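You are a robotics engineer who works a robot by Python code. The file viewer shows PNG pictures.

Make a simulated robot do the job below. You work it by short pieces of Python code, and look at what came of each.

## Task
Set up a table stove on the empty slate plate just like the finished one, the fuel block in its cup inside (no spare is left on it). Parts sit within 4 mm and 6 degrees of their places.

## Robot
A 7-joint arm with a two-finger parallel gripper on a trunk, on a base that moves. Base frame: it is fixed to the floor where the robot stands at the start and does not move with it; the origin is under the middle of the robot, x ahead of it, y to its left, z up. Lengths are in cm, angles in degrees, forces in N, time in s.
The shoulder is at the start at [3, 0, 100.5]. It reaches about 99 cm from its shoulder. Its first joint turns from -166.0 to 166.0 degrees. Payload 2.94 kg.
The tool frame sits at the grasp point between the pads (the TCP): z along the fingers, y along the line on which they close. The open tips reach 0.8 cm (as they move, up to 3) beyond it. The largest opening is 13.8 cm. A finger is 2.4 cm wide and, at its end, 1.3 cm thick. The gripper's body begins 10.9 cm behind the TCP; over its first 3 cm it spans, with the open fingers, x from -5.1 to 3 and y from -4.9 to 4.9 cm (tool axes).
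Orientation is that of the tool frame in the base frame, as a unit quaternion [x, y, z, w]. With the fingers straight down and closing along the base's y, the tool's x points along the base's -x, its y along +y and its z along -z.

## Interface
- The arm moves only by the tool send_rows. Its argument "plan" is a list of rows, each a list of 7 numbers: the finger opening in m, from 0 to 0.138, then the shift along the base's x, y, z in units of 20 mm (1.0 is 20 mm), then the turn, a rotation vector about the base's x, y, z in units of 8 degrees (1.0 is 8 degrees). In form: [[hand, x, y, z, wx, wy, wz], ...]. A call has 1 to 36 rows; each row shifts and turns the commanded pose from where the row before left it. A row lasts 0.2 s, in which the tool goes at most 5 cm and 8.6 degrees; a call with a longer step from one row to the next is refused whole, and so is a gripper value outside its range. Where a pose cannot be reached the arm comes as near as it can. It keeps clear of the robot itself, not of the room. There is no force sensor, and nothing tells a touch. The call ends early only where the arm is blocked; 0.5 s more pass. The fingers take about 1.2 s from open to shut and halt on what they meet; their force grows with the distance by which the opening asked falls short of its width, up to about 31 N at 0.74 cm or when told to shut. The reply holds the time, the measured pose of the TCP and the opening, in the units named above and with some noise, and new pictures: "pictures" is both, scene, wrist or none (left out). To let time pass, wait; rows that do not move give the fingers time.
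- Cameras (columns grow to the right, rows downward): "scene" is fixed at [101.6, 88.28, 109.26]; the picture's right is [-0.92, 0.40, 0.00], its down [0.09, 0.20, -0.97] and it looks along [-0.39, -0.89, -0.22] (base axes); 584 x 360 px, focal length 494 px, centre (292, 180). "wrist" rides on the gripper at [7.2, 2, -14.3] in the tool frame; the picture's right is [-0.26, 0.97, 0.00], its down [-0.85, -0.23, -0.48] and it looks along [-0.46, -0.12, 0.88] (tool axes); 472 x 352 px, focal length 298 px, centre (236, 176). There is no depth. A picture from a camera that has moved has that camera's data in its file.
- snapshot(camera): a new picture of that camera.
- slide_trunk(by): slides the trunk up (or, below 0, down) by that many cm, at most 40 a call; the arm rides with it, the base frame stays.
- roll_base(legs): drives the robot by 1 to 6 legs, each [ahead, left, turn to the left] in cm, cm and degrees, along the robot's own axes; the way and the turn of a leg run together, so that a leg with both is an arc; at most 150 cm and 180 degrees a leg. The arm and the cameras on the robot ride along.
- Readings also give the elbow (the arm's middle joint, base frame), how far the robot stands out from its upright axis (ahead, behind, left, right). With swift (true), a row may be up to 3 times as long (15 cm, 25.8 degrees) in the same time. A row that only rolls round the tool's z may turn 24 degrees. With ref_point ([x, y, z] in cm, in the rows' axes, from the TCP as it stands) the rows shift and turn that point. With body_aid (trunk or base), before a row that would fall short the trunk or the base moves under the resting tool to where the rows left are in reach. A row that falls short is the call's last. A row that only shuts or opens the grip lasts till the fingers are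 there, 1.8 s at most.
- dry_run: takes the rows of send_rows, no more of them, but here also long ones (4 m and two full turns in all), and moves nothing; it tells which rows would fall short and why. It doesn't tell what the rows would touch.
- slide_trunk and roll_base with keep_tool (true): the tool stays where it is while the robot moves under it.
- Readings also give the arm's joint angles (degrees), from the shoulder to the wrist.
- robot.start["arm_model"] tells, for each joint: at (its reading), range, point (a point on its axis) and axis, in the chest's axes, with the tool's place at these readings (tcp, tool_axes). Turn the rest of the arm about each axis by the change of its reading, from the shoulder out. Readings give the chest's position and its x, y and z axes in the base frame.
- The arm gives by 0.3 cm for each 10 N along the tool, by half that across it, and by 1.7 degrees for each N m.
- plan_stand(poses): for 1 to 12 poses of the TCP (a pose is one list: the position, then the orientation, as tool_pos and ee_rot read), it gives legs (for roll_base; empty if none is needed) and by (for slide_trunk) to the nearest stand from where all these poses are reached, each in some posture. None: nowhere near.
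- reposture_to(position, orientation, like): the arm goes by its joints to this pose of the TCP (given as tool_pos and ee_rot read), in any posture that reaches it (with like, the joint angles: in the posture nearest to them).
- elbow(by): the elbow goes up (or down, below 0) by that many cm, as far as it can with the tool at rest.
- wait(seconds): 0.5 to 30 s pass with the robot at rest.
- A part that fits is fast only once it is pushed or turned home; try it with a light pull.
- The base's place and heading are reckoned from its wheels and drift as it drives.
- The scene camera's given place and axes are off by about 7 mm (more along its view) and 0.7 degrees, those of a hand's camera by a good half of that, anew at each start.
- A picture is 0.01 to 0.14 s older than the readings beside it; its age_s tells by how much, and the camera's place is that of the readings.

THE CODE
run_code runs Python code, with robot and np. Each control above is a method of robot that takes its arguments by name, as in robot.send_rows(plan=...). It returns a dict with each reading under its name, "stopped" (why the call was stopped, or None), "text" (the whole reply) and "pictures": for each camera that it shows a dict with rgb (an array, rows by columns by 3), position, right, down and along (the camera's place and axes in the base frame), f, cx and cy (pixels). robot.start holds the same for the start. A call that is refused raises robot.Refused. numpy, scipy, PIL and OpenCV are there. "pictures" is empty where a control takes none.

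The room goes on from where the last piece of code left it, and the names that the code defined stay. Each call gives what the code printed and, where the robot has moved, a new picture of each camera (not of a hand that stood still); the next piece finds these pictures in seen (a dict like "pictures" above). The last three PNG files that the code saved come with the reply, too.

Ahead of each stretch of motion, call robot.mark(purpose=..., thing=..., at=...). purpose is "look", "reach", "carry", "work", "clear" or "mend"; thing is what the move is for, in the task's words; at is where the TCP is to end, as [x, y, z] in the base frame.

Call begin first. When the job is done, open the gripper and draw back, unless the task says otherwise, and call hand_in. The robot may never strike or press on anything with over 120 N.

Request:
begin()

```text
The code runs in /workdir/runs/start0.
time: 0.0
tool_pos: [35.24, 17.55, 103.19]
ee_rot: [0.0, 1.0, 0.0, -0.001]
opening: 13.81
joint angles: [-22.0, -2.0, 6.5, 107.8, 0.2, 74.3, 28.3]
elbow: [4.9, 0.99, 136.42]
trunk travel left (down, up): [-22.5, 22.9]
robot x, y, heading: [-0.02, -0.08, 0.1]
stands out: [40.4, 28.3, 28.3, 28.3]
chest position: [-0.01, 0.03, 100.52]
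chest axes: [[1.0, 0.0, 0.0], [0.0, 1.0, 0.0], [0.0, 0.0, 1.0]]
at 0 s; pictures: scene, wrist
```

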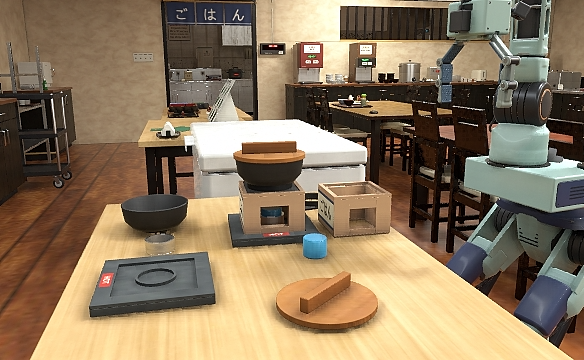

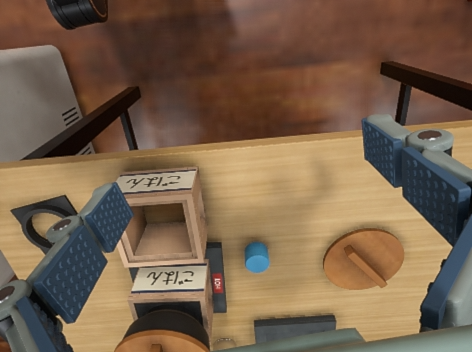

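```python
from PIL import Image
import json
s=robot.start
print({k:v for k,v in s.items() if k not in('pictures',)})
for c,p in s['pictures'].items():
    print(c,{k:v for k,v in p.items() if k!='rgb'})
def save(p,name,box=None,z=3):
    im=Image.fromarray(p['rgb'] if isinstance(p,dict) else p)
    if box: im=im.crop(box)
    im=im.resize((int(im.width*z),int(im.height*z)),Image.BICUBIC); im.save(name)
save(s['pictures']['scene'],'a.png',(70,120,420,345),4)
save(s['pictures']['wrist'],'b.png',None,3)
```

```text
{'stopped': None, 'text': 'time: 0.0\ntool_pos: [35.24, 17.55, 103.19]\nee_rot: [0.0, 1.0, 0.0, -0.001]\nopening: 13.81\njoint angles: [-22.0, -2.0, 6.5, 107.8, 0.2, 74.3, 28.3]\nelbow: [4.9, 0.99, 136.42]\ntrunk travel left (down, up): [-22.5, 22.9]\nrobot x, y, heading: [-0.02, -0.08, 0.1]\nstands out: [40.4, 28.3, 28.3, 28.3]\nchest position: [-0.01, 0.03, 100.52]\nchest axes: [[1.0, 0.0, 0.0], [0.0, 1.0, 0.0], [0.0, 0.0, 1.0]]', 'time': 0.0, 'tool_pos': [35.24, 17.55, 103.19], 'ee_rot': [0.0, 1.0, 0.0, -0.001], 'opening': 13.81, 'joint angles': [-22.0, -2.0, 6.5, 107.8, 0.2, 74.3, 28.3], 'elbow': [4.9, 0.99, 136.42], 'trunk travel left (down, up)': [-22.5, 22.9], 'robot x, y, heading': [-0.02, -0.08, 0.1], 'stands out': [40.4, 28.3, 28.3, 28.3], 'chest position': [-0.01, 0.03, 100.52], 'chest axes': [[1.0, 0.0, 0.0], [0.0, 1.0, 0.0], [0.0, 0.0, 1.0]], 'arm_model': {'at': [-21.96, -2.04, 6.47, 107.77, 0.24, 74.26, 28.35], 'range': [[-164.0, 164.0], [-84.0, 118.0], [-147.0, 147.0], [2.0, 147.0], [-164.0, 164.0], [-115.0, 115.0], [-172.0, 172.0]], 'point': [[3.0, 0.0, -14.0], [3.0, 0.0, 0.0], [2.64, -0.14, 10.79], [4.82, 1.15, 36.1], [15.11, 6.72, 36.35], [35.27, 17.6, 29.9], [35.27, 17.6, 22.9]], 'axis': [[0.0, 0.0, -1.0], [-0.374, 0.9274, 0.0], [-0.033, -0.0133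, 0.9994], [-0.476, 0.8794, -0.004], [0.847, 0.4572, -0.2713], [-0.475, 0.88, 0.0001], [0.0, 0.0001, -1.0]], 'slides': [False, False, False, False, False, False, False], 'tcp': [35.27, 17.61, 2.7], 'tool_axes': [[-1.0, -0.0001, 0.0], [-0.0001, 1.0, 0.0001], [0.0, 0.0001, -1.0]]}}
scene {'position': array([101.6 ,  88.28, 109.26]), 'right': array([-0.9154,  0.4025,  0.    ]), 'down': array([ 0.0896,  0.2037, -0.9749]), 'along': array([-0.3924, -0.8925, -0.2225]), 'f': 494.5, 'cx': 292.0, 'cy': 180.0, 'age_s': 0.038}
wrist {'position': array([ 28.03,  19.61, 117.41]), 'right': array([0.262 , 0.9651, 0.    ]), 'down': array([ 0.8482, -0.2303,  0.4771]), 'along': array([ 0.4604, -0.1249, -0.8789]), 'f': 298.1, 'cx': 236.0, 'cy': 176.0, 'age_s': 0.022}
at 0 s; pictures: a.png, b.png
```

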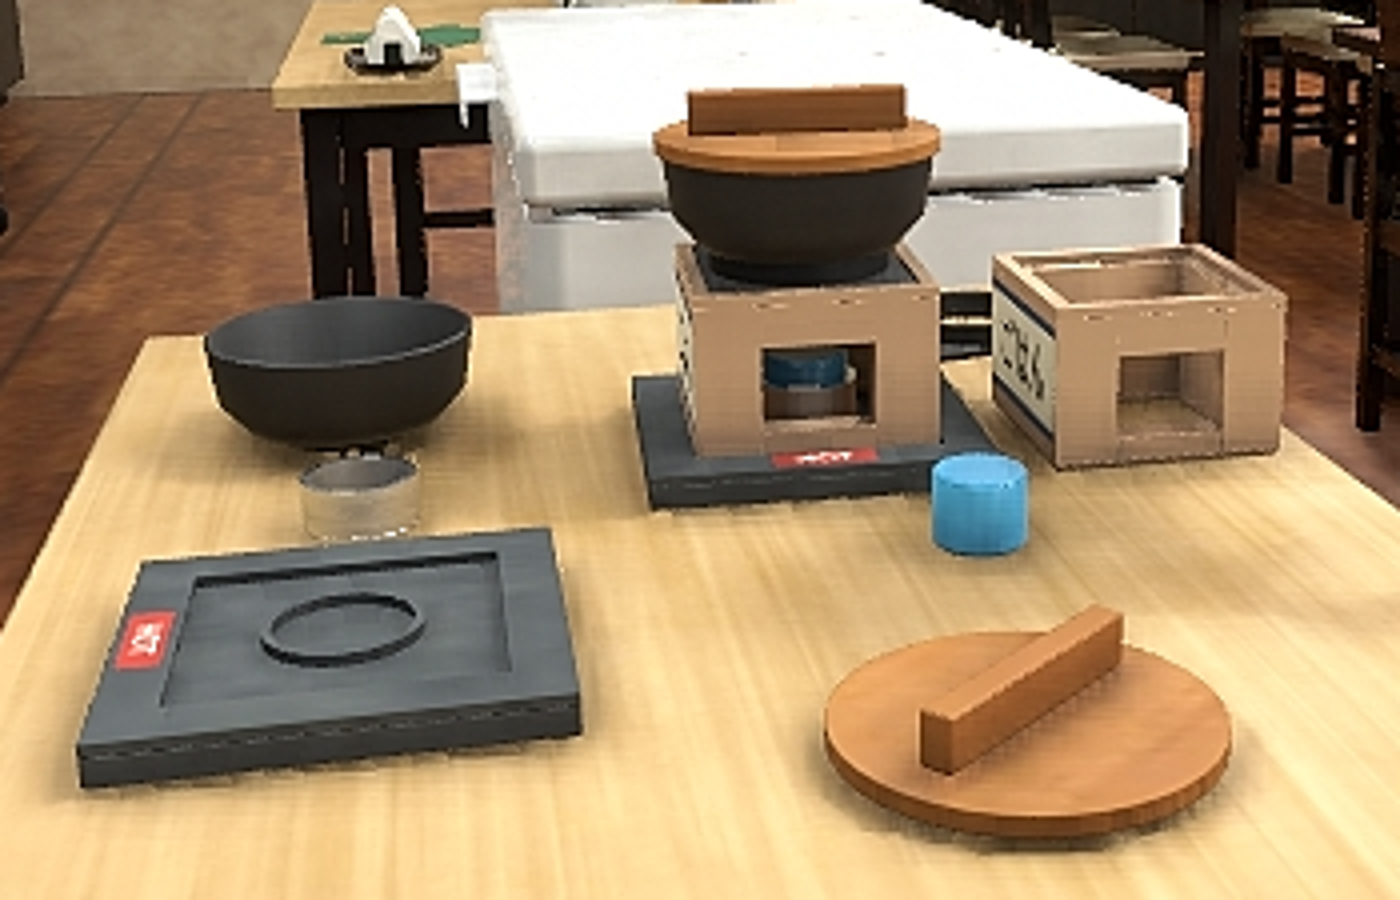

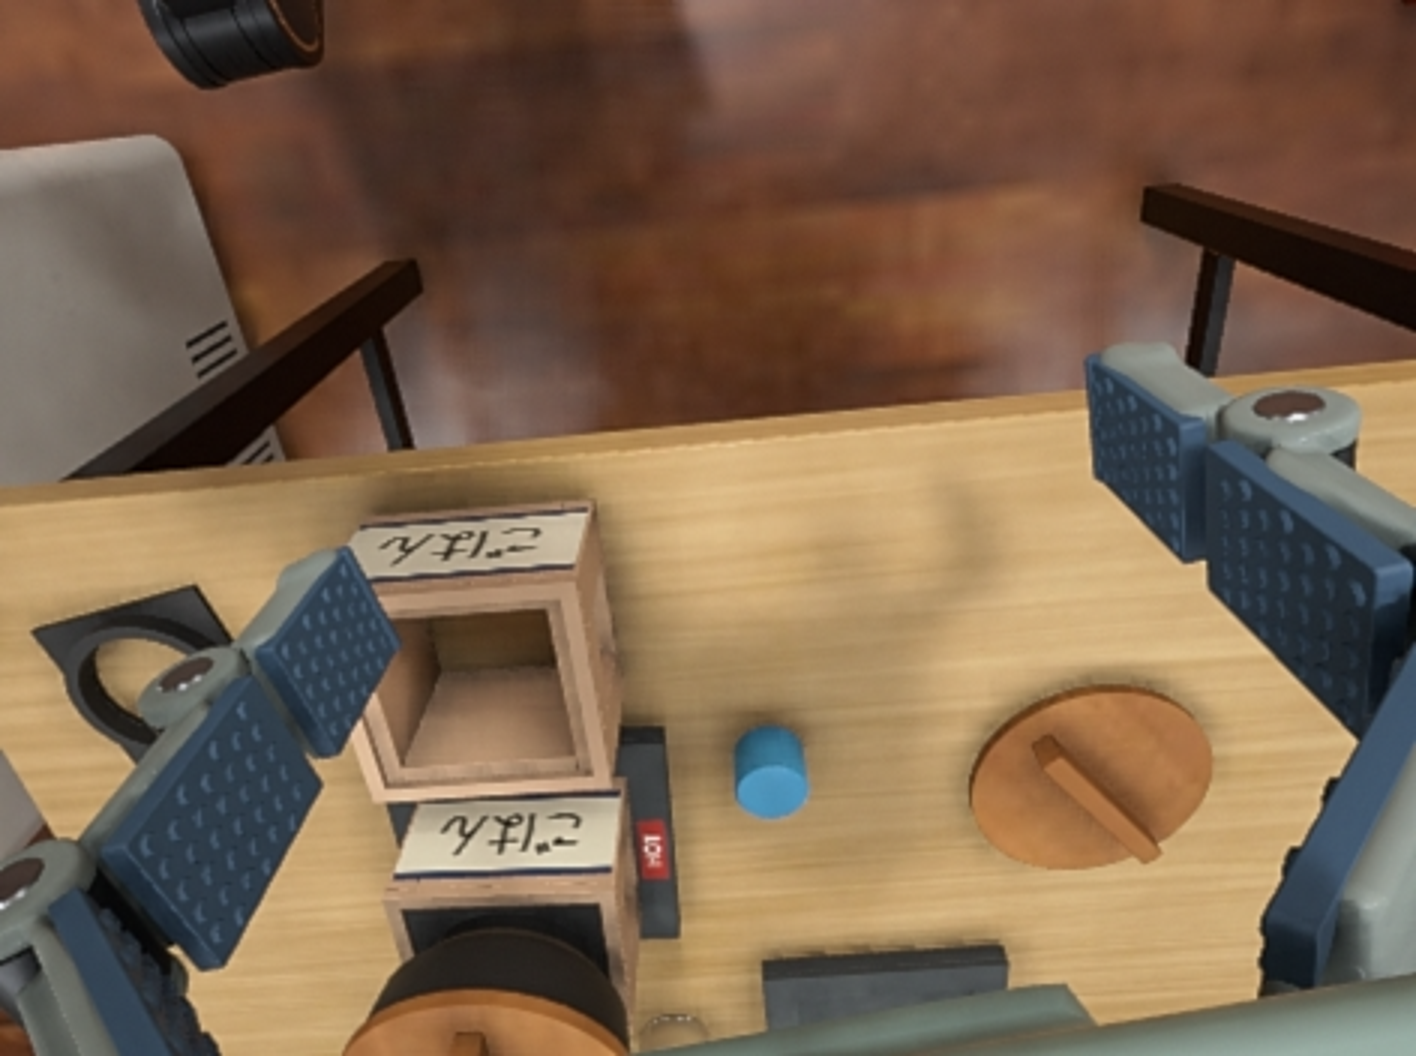

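```python
from scipy.spatial.transform import Rotation as R
def ray(p,u,v):
    d=np.array(p['along'])+np.array(p['right'])*(u-p['cx'])/p['f']+np.array(p['down'])*(v-p['cy'])/p['f']
    return np.array(p['position'],float),d/np.linalg.norm(d)
def onz(p,u,v,z):
    o,d=ray(p,u,v); return o+d*(z-o[2])/d[2]
def proj(p,X):
    X=np.atleast_2d(X)-np.array(p['position']); zz=X@p['along']
    return np.stack([p['cx']+p['f']*(X@p['right'])/zz,p['cy']+p['f']*(X@p['down'])/zz],1)
def tri(*obs):
    A=np.zeros((3,3));b=np.zeros(3);rs=[]
    for p,u,v in obs:
        o,d=ray(p,u,v);M=np.eye(3)-np.outer(d,d);A+=M;b+=M@o;rs.append((M,o))
    X=np.linalg.solve(A,b);return X.round(2),[round(float(np.linalg.norm(M@(X-o))),2) for M,o in rs]
S0=s['pictures']['scene'];W0=s['pictures']['wrist']
sa=lambda u,v:(S0,70+u/4,120+v/4)
wb=lambda u,v:(W0,u/3,v/3)
print('fuel top',tri(sa(980,470),wb(772,791)))
print('housing top near-left',tri(sa(1055,307),wb(612,790)))
print('housing top near-right',tri(sa(1287,295),wb(577,572)))
print('housing top far-left',tri(sa(995,255),wb(375,802)))
print('housing bot near-right',tri(sa(1280,452),wb(595,501)))
print('lid handle far top',tri(sa(1106,608),wb(1048,750)))
print('lid handle near top',tri(sa(936,712),wb(1152,852)))
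print('plate corner',tri(sa(550,530),wb(765,980)),tri(sa(578,693),wb(1007,962)))
print('ref HOT',tri(sa(825,457),wb(653,850)))
for n,(u,v) in dict(pl1=(80,748),pl2=(141,563),pl3=(550,530),pl4=(578,693)).items():
    print(n,[onz(*sa(u,v),z).round(1) for z in (76,77,78)])
```

```text
fuel top (array([64.54, 13.56, 80.01]), [0.32, 0.32])
housing top near-left (array([57.33,  6.97, 85.16]), [0.35, 0.35])
housing top near-right (array([45.45,  9.23, 84.92]), [0.22, 0.22])
housing top far-left (array([54.91, -4.34, 85.17]), [0.46, 0.46])
housing bot near-right (array([45.76,  9.16, 76.95]), [0.56, 0.56])
lid handle far top (array([66.51, 28.77, 79.53]), [0.09, 0.09])
lid handle near top (array([76.03, 34.08, 79.67]), [0.02, 0.02])
plate corner (array([82.8 ,  8.86, 78.44]), [0.36, 0.36]) (array([85.76, 24.86, 78.3 ]), [0.15, 0.15])
ref HOT (array([68.64,  5.25, 78.63]), [0.39, 0.39])
pl1 [array([101.9,  17.6,  76. ]), array([101.9,  19.7,  77. ]), array([101.9,  21.9,  78. ])]
pl2 [array([98.8,  0.2, 76. ]), array([98.9,  2.8, 77. ]), array([99. ,  5.5, 78. ])]
pl3 [array([81.3,  3.5, 76. ]), array([81.9,  6.1, 77. ]), array([82.5,  8.6, 78. ])]
pl4 [array([84.6, 20.5, 76. ]), array([85.1, 22.5, 77. ]), array([85.6, 24.5, 78. ])]
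at 0 s; pictures: none, as the robot has not moved
```

```python
zt=76.5
for n,(u,v) in dict(e1=(0,505),e2=(700,432),e3=(1416,378),e1b=(0,487),e3b=(1416,358),tr1=(33,632),tr2=(195,586),tr3=(232,640)).items(): print(n,onz(*wb(u,v),zt).round(1))
for n,(u,v) in dict(chairL=(410,262),chairL2=(80,480),chairR=(1150,190),chairR2=(1416,270)).items(): print(n,[onz(*wb(u,v),z).round(1) for z in (65,75,85)])
for n,(u,v) in dict(c1=(146,338),c2=(0,630),c3=(1400,510),c4=(1290,430),c5=(680,305),bowl=(338,440),cup=(361,525),fuel=(980,540),refpl1=(652,510),refpl2=(935,492)).items(): print(n,onz(*sa(u,v),zt).round(1))
save(S0,'a.png',(380,0,584,360),4)
save(S0,'b.png',(200,130,400,260),7)
save(S0,'c.png',(80,185,230,325),8)
```

```text
e1 [ 38.6 -20.9  76.5]
e2 [44.2 14.8 76.5]
e3 [50.5 48.5 76.5]
e1b [ 37.8 -20.3  76.5]
e3b [49.4 48.4 76.5]
tr1 [ 46.  -24.1  76.5]
tr2 [ 45.6 -13.8  76.5]
tr3 [ 49.4 -13.7  76.5]
chairL [array([34.2,  0.2, 65. ]), array([33. ,  3.9, 75. ]), array([31.9,  7.6, 85. ])]
chairL2 [array([ 41.4, -26.2,  65. ]), array([ 38.9, -17.4,  75. ]), array([36.3, -8.7, 85. ])]
chairR [array([41.4, 41.3, 65. ]), array([38.8, 37.2, 75. ]), array([36.3, 33. , 85. ])]
chairR2 [array([49.8, 56. , 65. ]), array([45.7, 49. , 75. ]), array([41.5, 42.1, 85. ])]
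c1 [ 96.2 -36.7  76.5]
c2 [104.5   6.7  76.5]
c3 [44.7 18.2 76.5]
c4 [42.6  6.3 76.5]
c5 [ 63.9 -31.2  76.5]
bowl [ 88.5 -12.1  76.5]
cup [89.4  0.7 76.5]
fuel [64.3 13.7 76.5]
refpl1 [76.6  4.2 76.5]
refpl2 [63.5  7.3 76.5]
at 0 s; pictures: a.png, b.png, c.png
```

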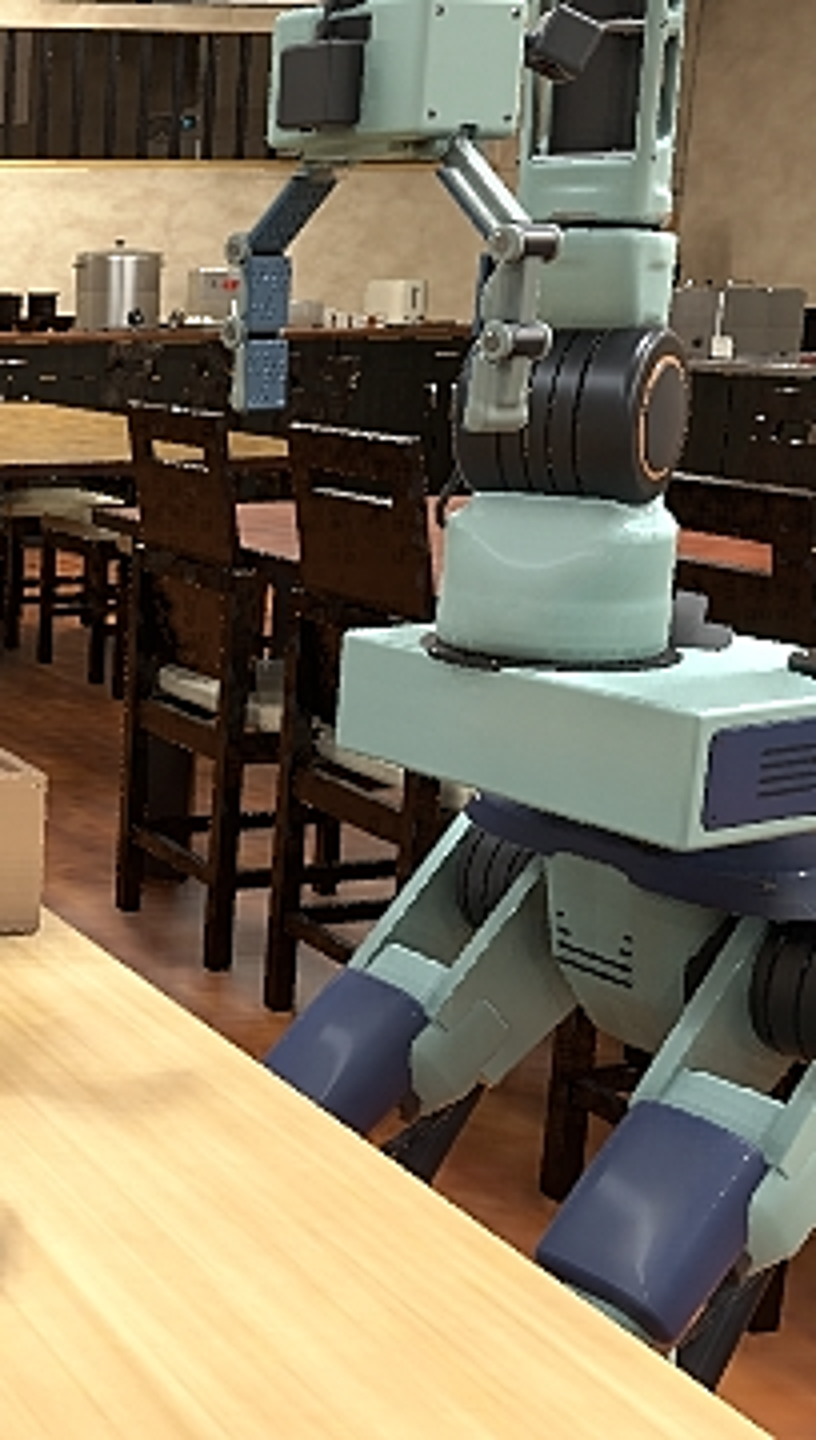

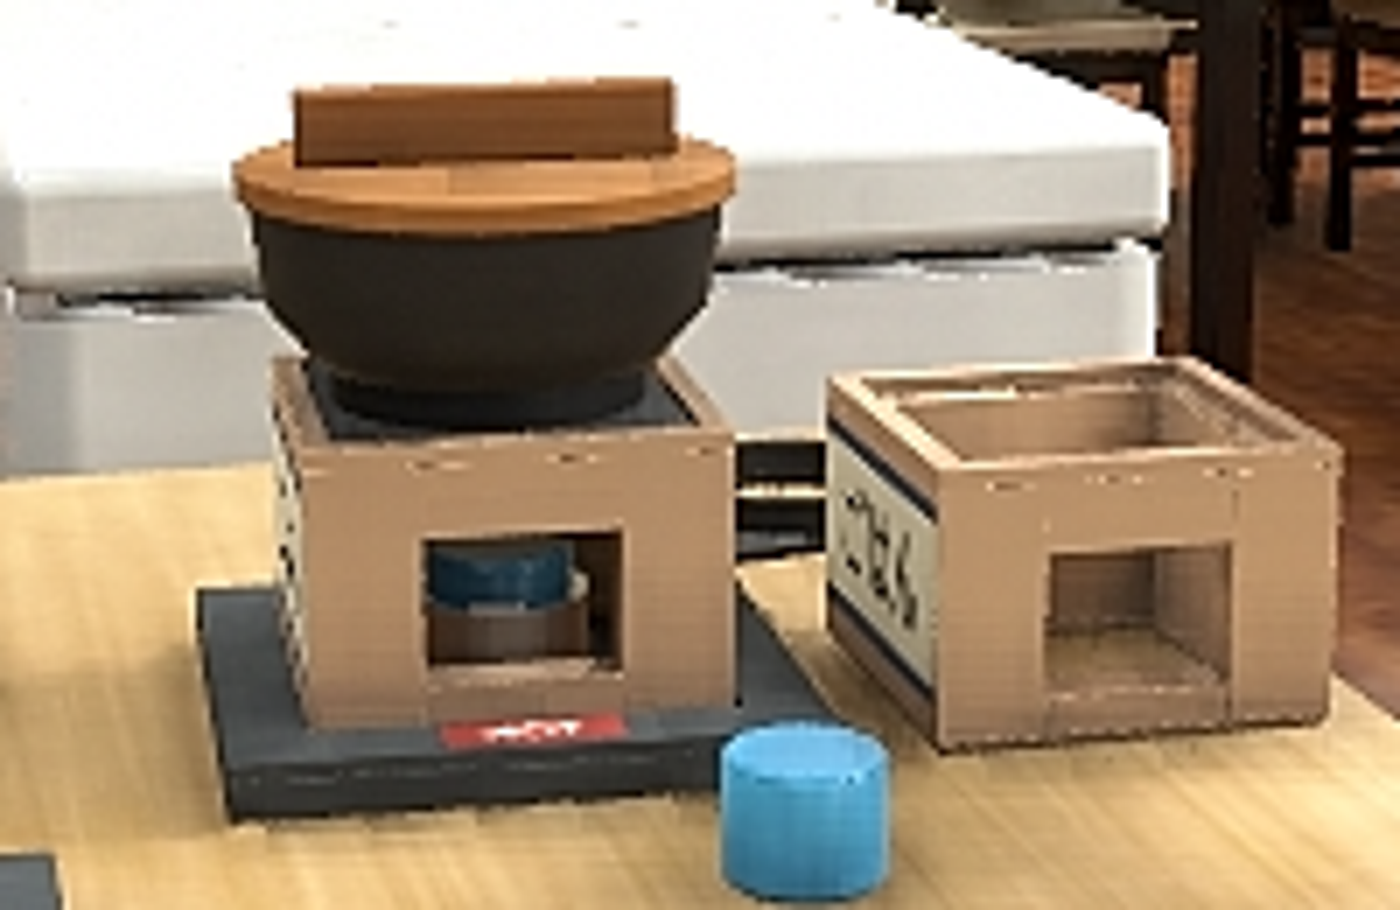

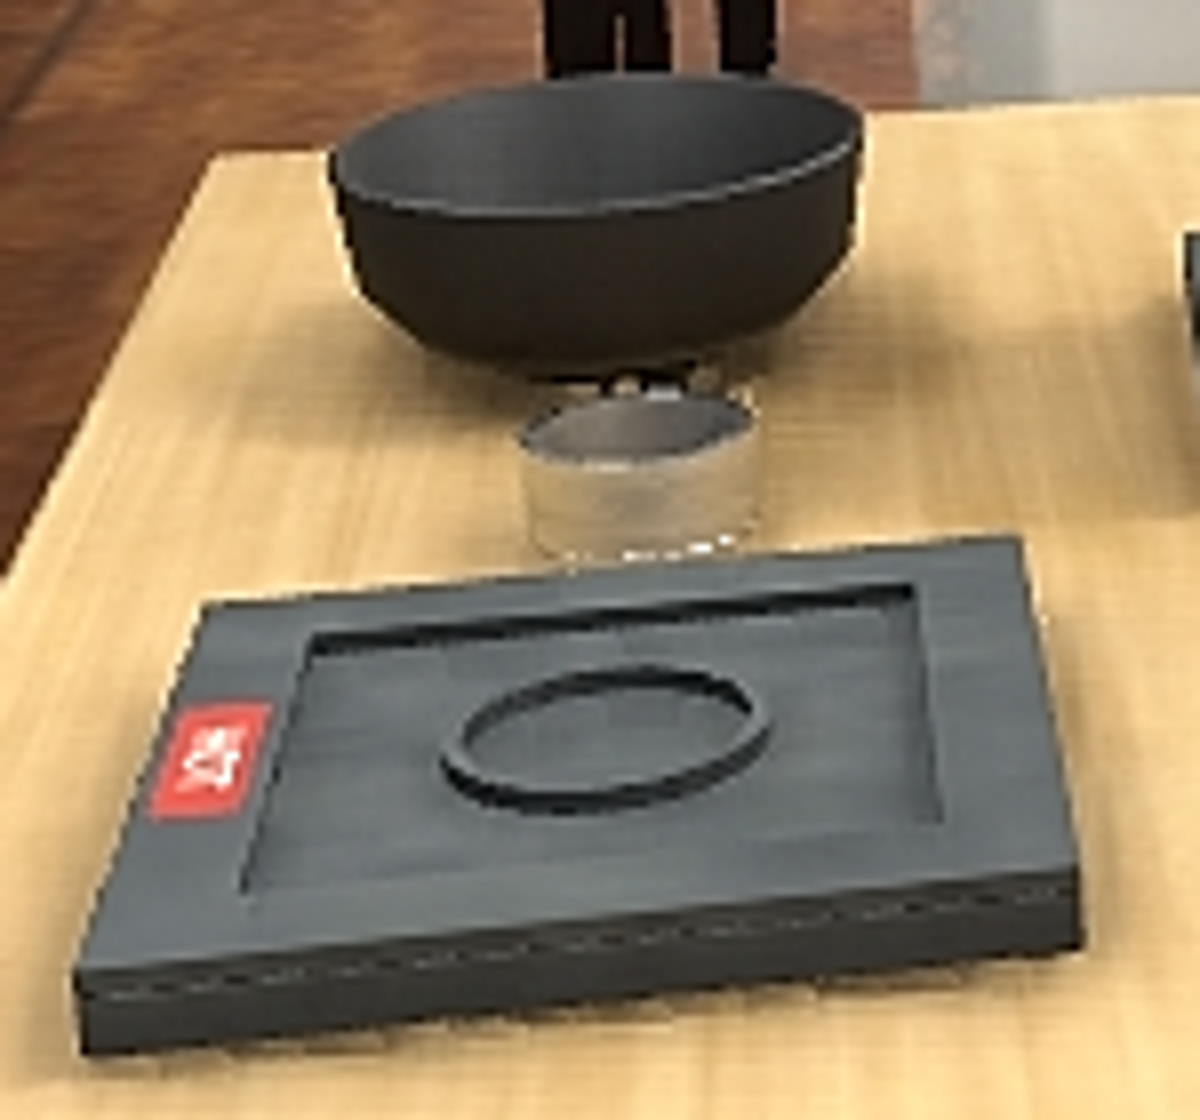

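```python
def quat(yaw=0,tilt=0):
    # yaw about base z; tilt>0: fingers lean toward the yawed +x
    return (R.from_euler('z',yaw,degrees=True)*R.from_euler('y',-tilt,degrees=True)*R.from_quat([0,1,0,0]))
print(quat(0,20).apply([0,0,1]))
for tilt in (0,10,20,30):
    P=[[92,14,80]+list(quat(-10,tilt).as_quat()),[92,14,97]+list(quat(-10,tilt).as_quat()),[89,-10,81]+list(quat(-10,tilt).as_quat()),[50,-19,78]+list(quat(-10,0).as_quat()),[51,2,82]+list(quat(80,tilt).as_quat())]
    try:
        r=robot.plan_stand(poses=P); print(tilt,r['text'])
    except Exception as e: print(tilt,e)
def ony(p,u,v,y):
    o,d=ray(p,u,v); return (o+d*(y-o[1])/d[1]).round(1)
for n,(u,v) in dict(knee=(540,1255),kneeb=(660,1340),farknee=(265,1065),chestfar=(342,635),chestfarb=(338,745),chestnear=(697,715),chestnearb=(690,848)).items():
    print(n,[ony(S0,380+u/4,v/4,y) for y in (-20,-15,-10,10,15,20)])
print(onz(*wb(410,270),0),onz(*wb(1150,205),0),onz(*wb(240,60),5))
save(S0,'c.png',(135,215,190,265),18)
save(W0,'b.png',(190,320,260,352),14)
```

```text
[ 0.34202014  0.         -0.93969262]
0 legs: [[30.0, 22.5, 0.0]]
by: 0.0
10 legs: [[30.0, 22.5, 0.0]]
by: 0.0
20 legs: [[30.0, 15.0, 0.0]]
by: 0.0
30 legs: [[22.5, 7.5, 0.0]]
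by: 0.0
knee [array([-27.3, -20. ,  29. ]), array([-21.4, -15. ,  32.7]), array([-15.4, -10. ,  36.4]), array([ 8.4, 10. , 51.2]), array([14.3, 15. , 54.9]), array([20.3, 20. , 58.6])]
kneeb [array([-43.2, -20. ,  17.4]), array([-36.5, -15. ,  21.7]), array([-29.8, -10. ,  25.9]), array([-3.1, 10. , 42.9]), array([ 3.6, 15. , 47.1]), array([10.3, 20. , 51.4])]
farknee [array([  3.6, -20. ,  51.1]), array([  8.1, -15. ,  53.8]), array([ 12.6, -10. ,  56.5]), array([30.7, 10. , 67.2]), array([35.2, 15. , 69.9]), array([39.8, 20. , 72.6])]
chestfar [array([ -0.6, -20. ,  83.5]), array([  4.1, -15. ,  84.7]), array([  8.8, -10. ,  85.9]), array([27.7, 10. , 90.7]), array([32.4, 15. , 91.8]), array([37.1, 20. , 93. ])]
chestfarb [array([ -1.1, -20. ,  75.3]), array([  3.7, -15. ,  76.9]), array([  8.4, -10. ,  78.5]), array([27.4, 10. , 84.7]), array([32.1, 15. , 86.3]), array([36.9, 20. , 87.9])]
chestnear [array([-38.3, -20. ,  74.2]), array([-31.9, -15. ,  75.8]), array([-25.4, -10. ,  77.4]), array([ 0.4, 10. , 83.9]), array([ 6.9, 15. , 85.5]), array([13.4, 20. , 87.2])]
chestnearb [array([-39.4, -20. ,  62.9]), array([-32.9, -15. ,  65.1]), array([-26.4, -10. ,  67.2]), array([-0.3, 10. , 75.8]), array([ 6.2, 15. , 77.9]), array([12.7, 20. , 80. ])]
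[ 42.85963098 -24.28584653   0.        ] [59.69862264 68.22525242  0.        ] [ 16.01943879 -31.13121601   5.        ]
at 0 s; pictures: scene, wrist, c.png, b.png
```

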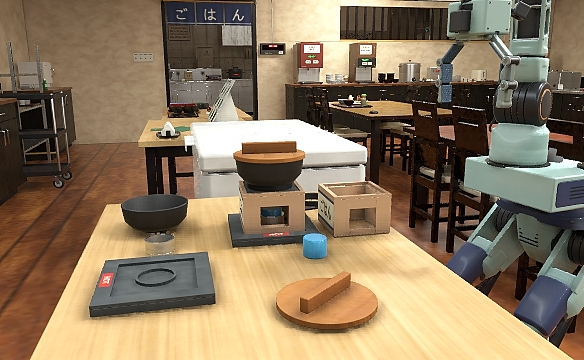

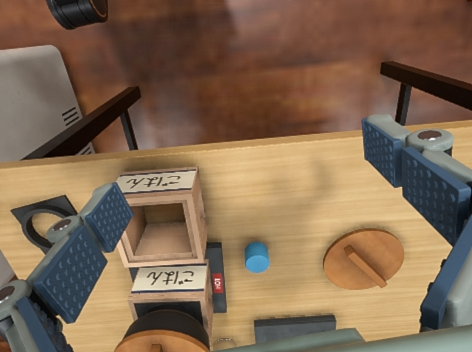

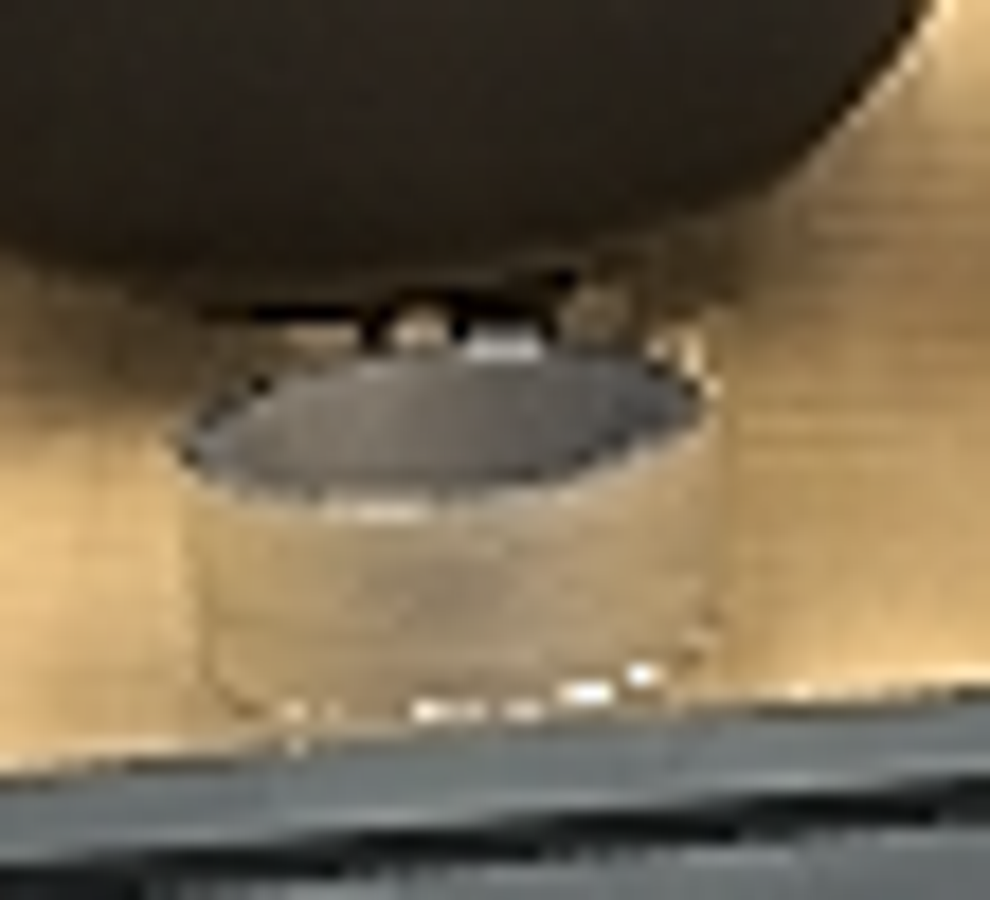

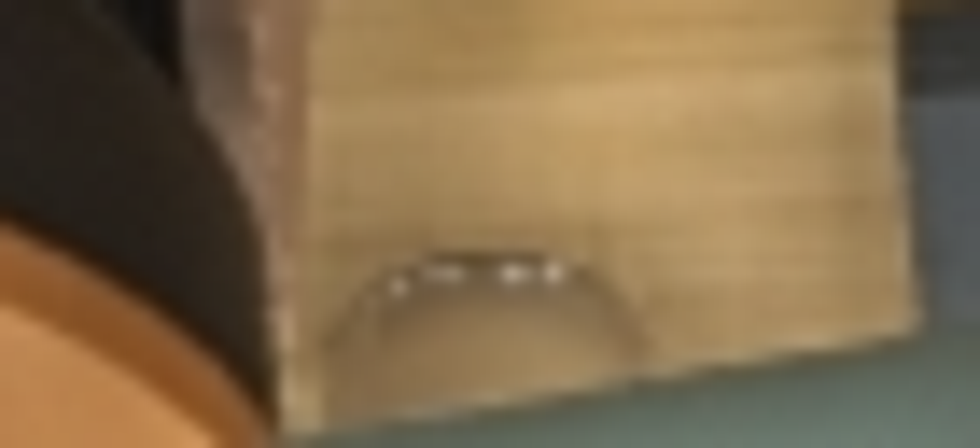

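```python
LOG=[]
def state(r):
    global ST
    ST=r; return r
def snap(c='wrist',tag=None):
    r=robot.snapshot(camera=c); p=r['pictures'][c]
    p['tool_pos']=r.get('tool_pos'); p['ee_rot']=r.get('ee_rot'); p['opening']=r.get('opening')
    if tag: PIC[tag]=p
    return p
PIC={'S0':S0,'W0':W0}
W0['tool_pos']=s['tool_pos'];W0['ee_rot']=s['ee_rot']
robot.mark(purpose='reach',thing='fuel cup',at=[89.4,0.7,80.5])
r=state(robot.slide_trunk(by=8)); print(r['text'])
p=snap('wrist','W1'); print({k:v for k,v in p.items() if k!='rgb'})
r=state(robot.roll_base(legs=[[25,20,0]])); print(r['text'])
p=snap('wrist','W2'); print({k:v for k,v in p.items() if k!='rgb'})
snap('scene','S2')
save(PIC['W2'],'a.png',None,3)
```

```text
time: 1.5
tool_pos: [35.29, 17.5, 111.05]
ee_rot: [0.0, 1.0, 0.0, -0.001]
opening: 13.81
joint angles: [-22.1, -2.0, 6.3, 107.8, 0.2, 74.1, 28.4]
elbow: [4.84, 1.57, 144.58]
trunk travel left (down, up): [-30.5, 14.9]
robot x, y, heading: [-0.02, -0.08, 0.1]
stands out: [40.4, 28.3, 28.3, 28.3]
chest position: [-0.02, -0.14, 108.47]
chest axes: [[1.0, 0.0, 0.0], [0.0, 1.0, 0.0], [0.0, 0.0, 1.0]]
{'position': array([ 28.11,  19.47, 125.33]), 'right': array([ 0.2628,  0.9648, -0.0012]), 'down': array([ 0.8492, -0.2308,  0.4751]), 'along': array([ 0.4582, -0.1258, -0.8799]), 'f': 298.1, 'cx': 236.0, 'cy': 176.0, 'age_s': 0.026, 'tool_pos': None, 'ee_rot': None, 'opening': None}
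time: 4.0
tool_pos: [60.03, 37.39, 111.21]
ee_rot: [-0.001, 1.0, 0.0, -0.001]
opening: 13.81
joint angles: [-22.1, -2.0, 6.3, 107.8, 0.2, 74.2, 28.4]
elbow: [29.85, 20.93, 144.46]
trunk travel left (down, up): [-30.5, 14.9]
robot x, y, heading: [24.73, 19.64, 0.3]
stands out: [40.4, 28.3, 28.3, 28.3]
chest position: [24.84, 19.68, 108.47]
chest axes: [[1.0, 0.0021, 0.0002], [-0.0021, 1.0, 0.0001], [-0.0002, -0.0001, 1.0]]
{'position': array([ 52.82,  39.2 , 125.31]), 'right': array([ 2.598e-01,  9.657e-01, -3.000e-04]), 'down': array([ 0.8497, -0.2285,  0.4751]), 'along': array([ 0.4588, -0.1236, -0.8799]), 'f': 298.1, 'cx': 236.0, 'cy': 176.0, 'age_s': 0.044, 'tool_pos': None, 'ee_rot': None, 'opening': None}
at 4 s; pictures: scene, wrist, a.png
```

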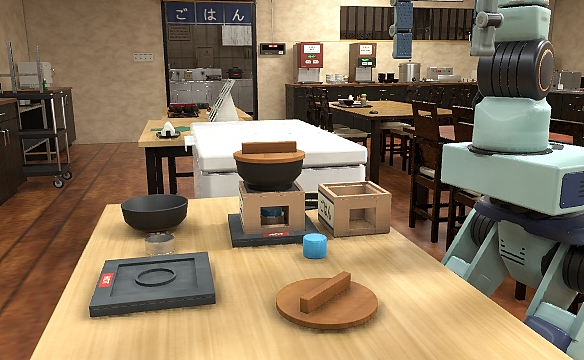

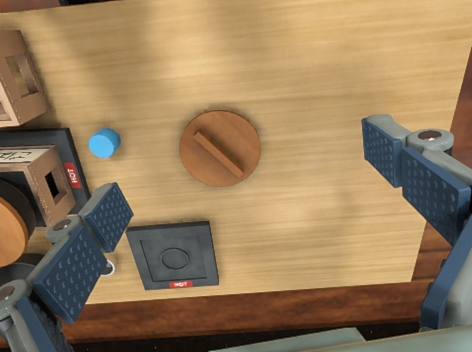

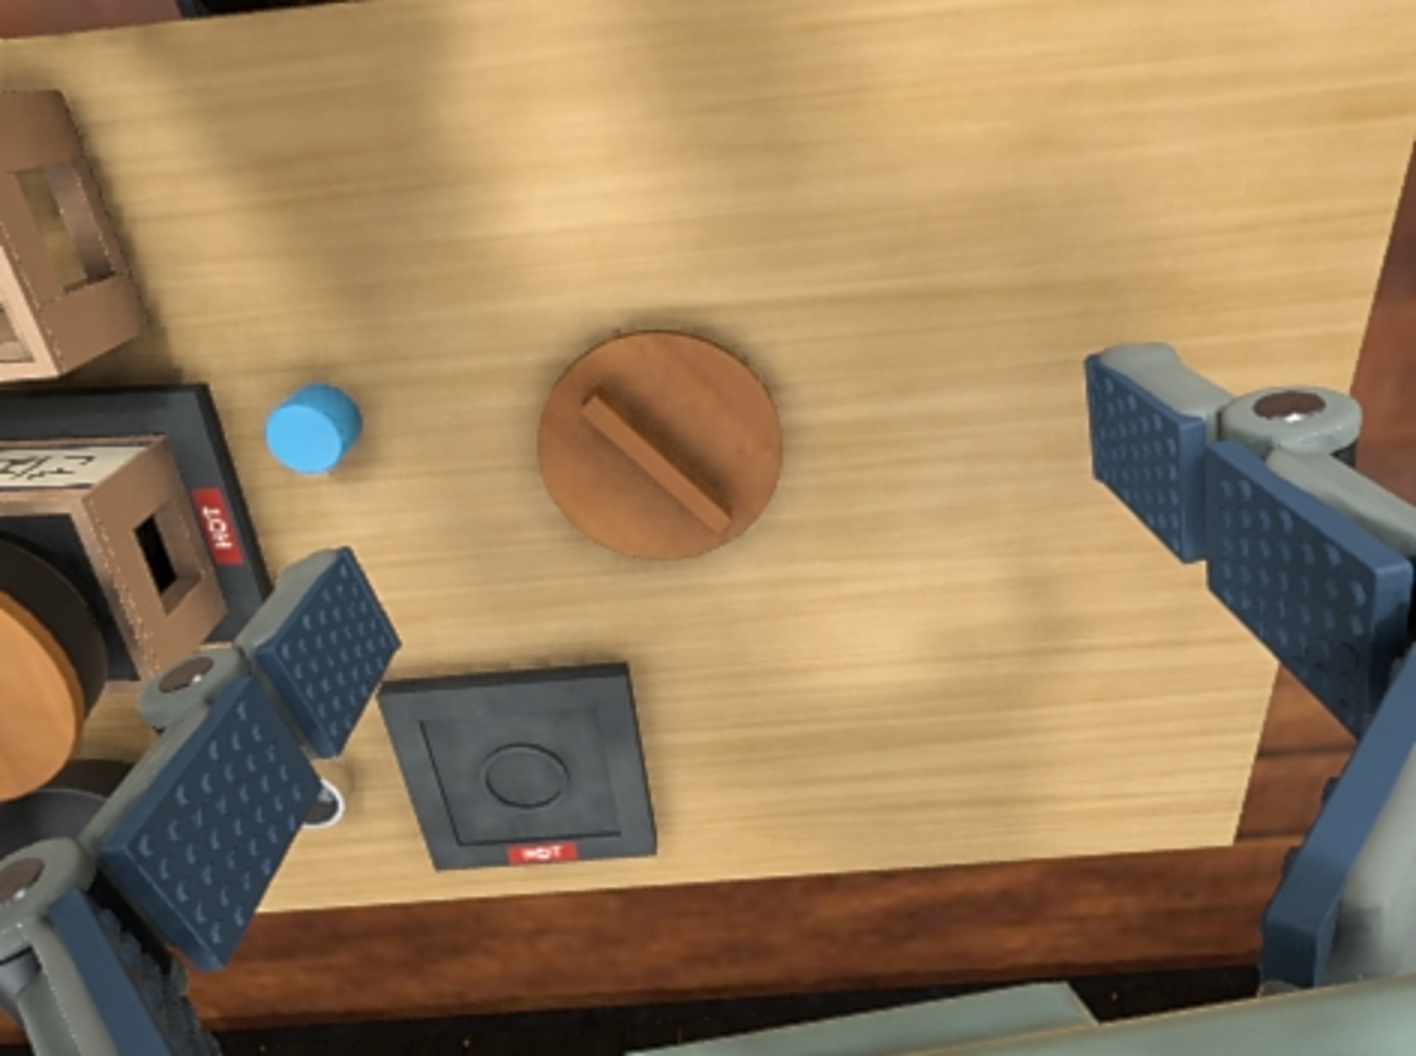

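```python
from scipy.spatial.transform import Slerp
CMD={'p':np.array(ST['tool_pos'],float),'R':R.from_quat(ST['ee_rot']),'g':13.8}
def rows_for(wps,v=3.5,w=7.5,ease=True):
    """wps: list of (pos,Rot or None,opening cm or None); rounded corners, eased ends"""
    P=[CMD['p']];Rs=[CMD['R']];G=[CMD['g']]
    for p,r_,g in wps:
        P.append(np.array(p,float));Rs.append(r_ if r_ is not None else Rs[-1]);G.append(G[-1] if g is None else g)
    T=[0]
    for i in range(1,len(P)):
        T.append(T[-1]+max(np.linalg.norm(P[i]-P[i-1])/v,np.degrees((Rs[i]*Rs[i-1].inv()).magnitude())/w,1e-3))
    T=np.array(T);tot=T[-1]
    n=max(1,int(np.ceil(tot+(1.5 if ease and tot>1 else 0))))
    wt=np.ones(n)
    if ease and n>=4: wt[0]=0.45;wt[-1]=0.3;wt[-2]=0.75
    elif ease and n>=2: wt[-1]=0.6
    ts=np.cumsum(wt)/wt.sum()*tot; ts[-1]=tot
    sl=Slerp(T,R.concatenate(Rs));P=np.array(P)
    rows=[];pp=CMD['p'];rr=CMD['R']
    for t in ts:
        p=np.array([np.interp(t,T,P[:,k]) for k in range(3)]);r_=sl(min(t,tot))
        i=min(np.searchsorted(T,t-1e-9),len(T)-1)
        rows.append([G[max(i,1)]/100]+list((p-pp)/2)+list(np.degrees((r_*rr.inv()).as_rotvec())/8));pp=p;rr=r_
    return [[float(x) for x in r] for r in rows],P[-1],Rs[-1],G[-1]
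def brief(r):
    e=R.from_quat(r['ee_rot']);d=(e*quat(0).inv()).as_euler('zyx',degrees=True).round(1)
    print('t',r['time'],'pos',r['tool_pos'],'cmd',CMD['p'].round(2),'ypr',d,'open',r['opening'],'j',r['joint angles'],'stop',r['stopped'])
def go(wps,v=3.5,w=7.5,dry=False,tag=None,pre=[],post=[]):
    rows,p,r_,g=rows_for(wps,v,w); rows=pre+rows+post
    if dry:
        print(len(rows),robot.dry_run(plan=rows)['text']);return
    r=state(robot.send_rows(plan=rows))
    CMD.update(p=p,R=r_,g=rows[-1][0]*100)
    brief(r)
    if r['stopped'] or 'short' in r['text']: print(r['text'])
    if tag:
        q=snap('wrist',tag);q['tool_pos']=r['tool_pos'];q['ee_rot']=r['ee_rot'];q['opening']=r['opening']
        snap('scene','S'+tag)
    return r
def grip(g,tag=None):
    r=state(robot.send_rows(plan=[[g/100,0,0,0,0,0,0]]));CMD['g']=g;brief(r)
    if tag:
        q=snap('wrist',tag);q['tool_pos']=r['tool_pos'];q['ee_rot']=r['ee_rot'];q['opening']=r['opening']
        snap('scene','S'+tag)
    return r
PIC['W2']['tool_pos']=ST['tool_pos'];PIC['W2']['ee_rot']=ST['ee_rot']
W2=PIC['W2']
for n,(u,v) in dict(a=(380,690),b=(627,672),c=(657,855),d=(437,869)).items(): print(n,onz(W2,u/3,v/3,78.3).round(2))
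go([((84,16,99),quat(-55),13.8),((89.4,1.5,90),quat(-100),8),((89.4,1,80.5),quat(-100),8)],dry=True)
go([((84,16,99),quat(-55),13.8)],tag='A1')
save(PIC['A1'],'a.png',None,3)
```

```text
a [83.47  8.45 78.3 ]
b [86.3 24.7 78.3]
c [103.06  21.74  78.3 ]
d [100.19   5.33  78.3 ]
21 every row is in reach
t 6.8 pos [84.13, 16.12, 99.03] cmd [84. 16. 99.] ypr [-55.2   0.   -0.3] open 13.81 j [-3.2, 33.9, -10.7, 79.3, 6.1, 67.4, 47.3] stop None
at 7 s; pictures: scene, wrist, a.png
```

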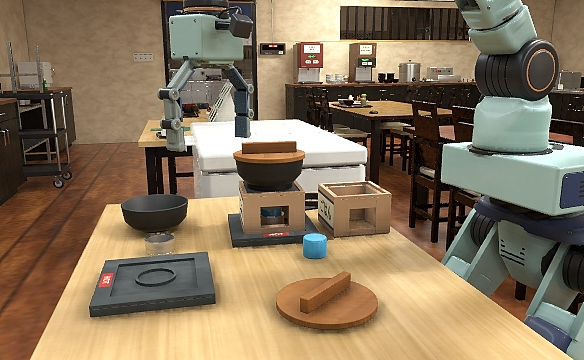

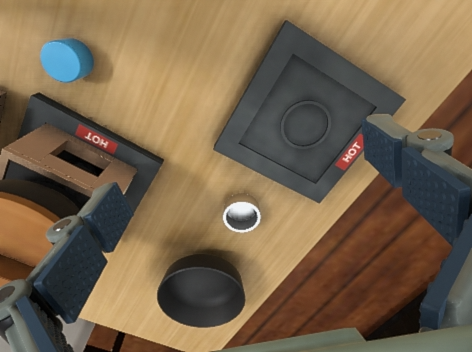

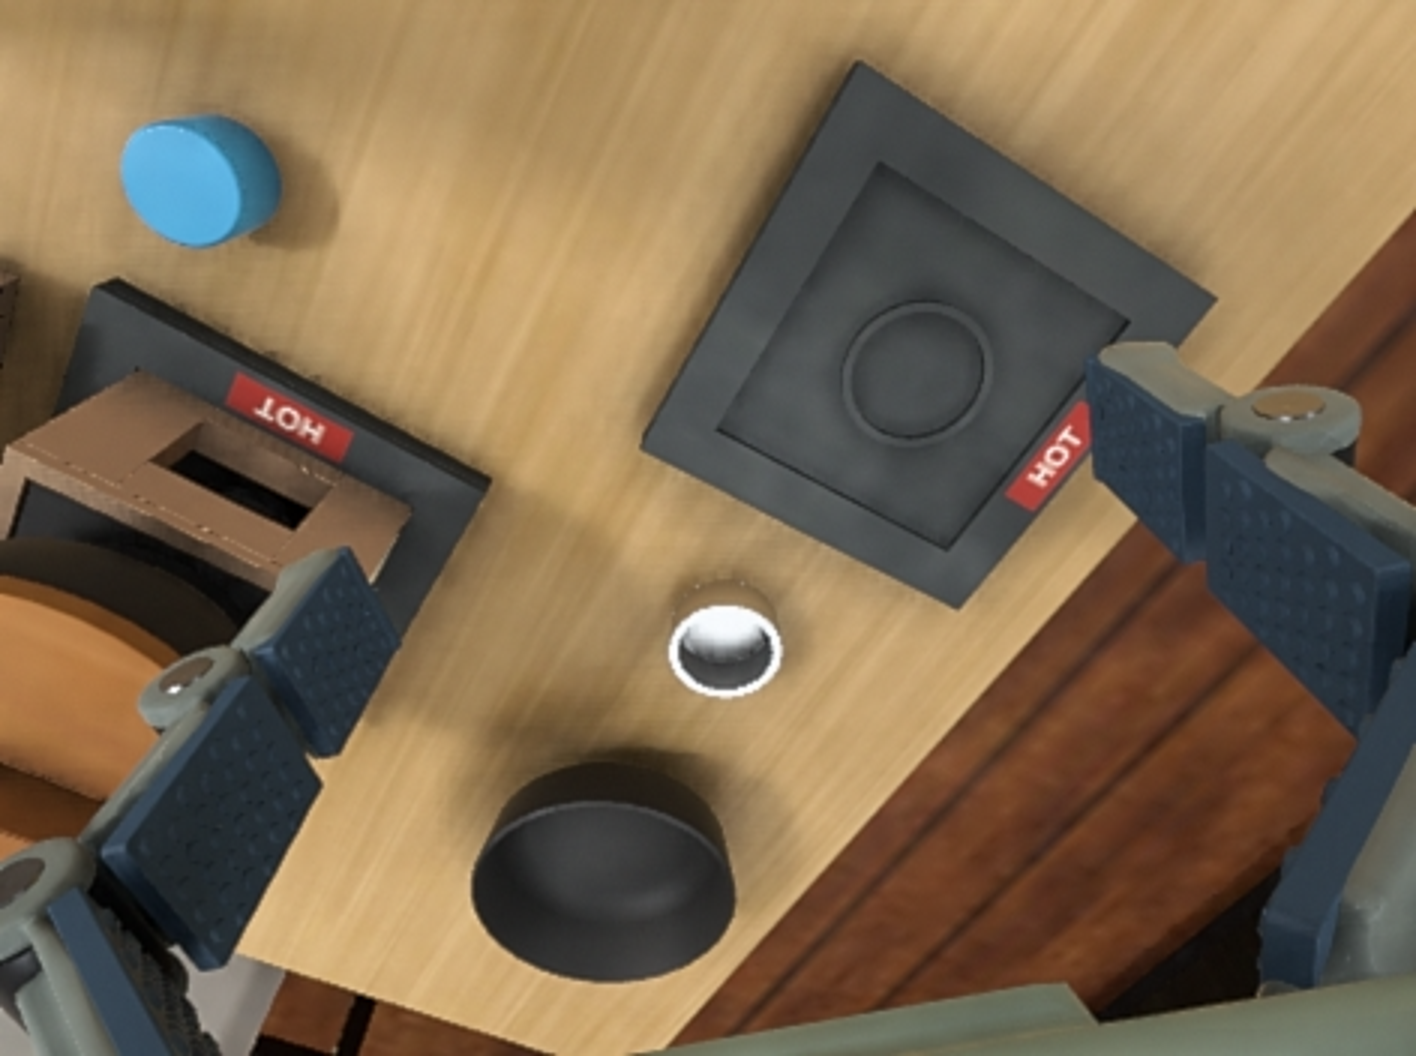

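```python
A1=PIC['A1']
print(tri((A1,725/3,651/3),sa(361,472)), onz(A1,725/3,651/3,79.7))
for n,(u,v) in dict(a=(642,446),b=(857,64),c=(1217,298),d=(959,609)).items(): print(n,onz(A1,u/3,v/3,78.3).round(2))
for (u,v),(u2,v2) in zip([(642,446),(857,64),(1217,298),(959,609)],[(380,690),(627,672),(657,855),(437,869)]): print(tri((A1,u/3,v/3),(W2,u2/3,v2/3)))
go([((89.6,1.5,90),quat(-100),8)],tag='A2')
save(PIC['A2'],'a.png',None,3)
save(PIC['SA2'],'b.png',(90,80,330,320),5)
```

```text
(array([ 8.988e+01, -5.000e-02,  7.921e+01]), [0.85, 0.85]) [90.5867653 -0.1827645 79.7      ]
a [83.96  7.74 78.3 ]
b [86.64 23.97 78.3 ]
c [103.19  21.26  78.3 ]
d [100.45   4.82  78.3 ]
(array([84.09,  7.54, 77.31]), [0.23, 0.23])
(array([86.91, 24.19, 77.26]), [0.22, 0.22])
(array([103.82,  21.33,  77.46]), [0.15, 0.15])
(array([100.87,   4.65,  77.61]), [0.18, 0.18])
t 8.8 pos [89.67, 1.39, 89.91] cmd [89.6  1.5 90. ] ypr [-1.001e+02  1.000e-01  1.000e-01] open 8.01 j [7.3, 54.2, -19.1, 59.7, 16.5, 68.5, 75.2] stop None
at 9 s; pictures: scene, wrist, a.png, b.png
```

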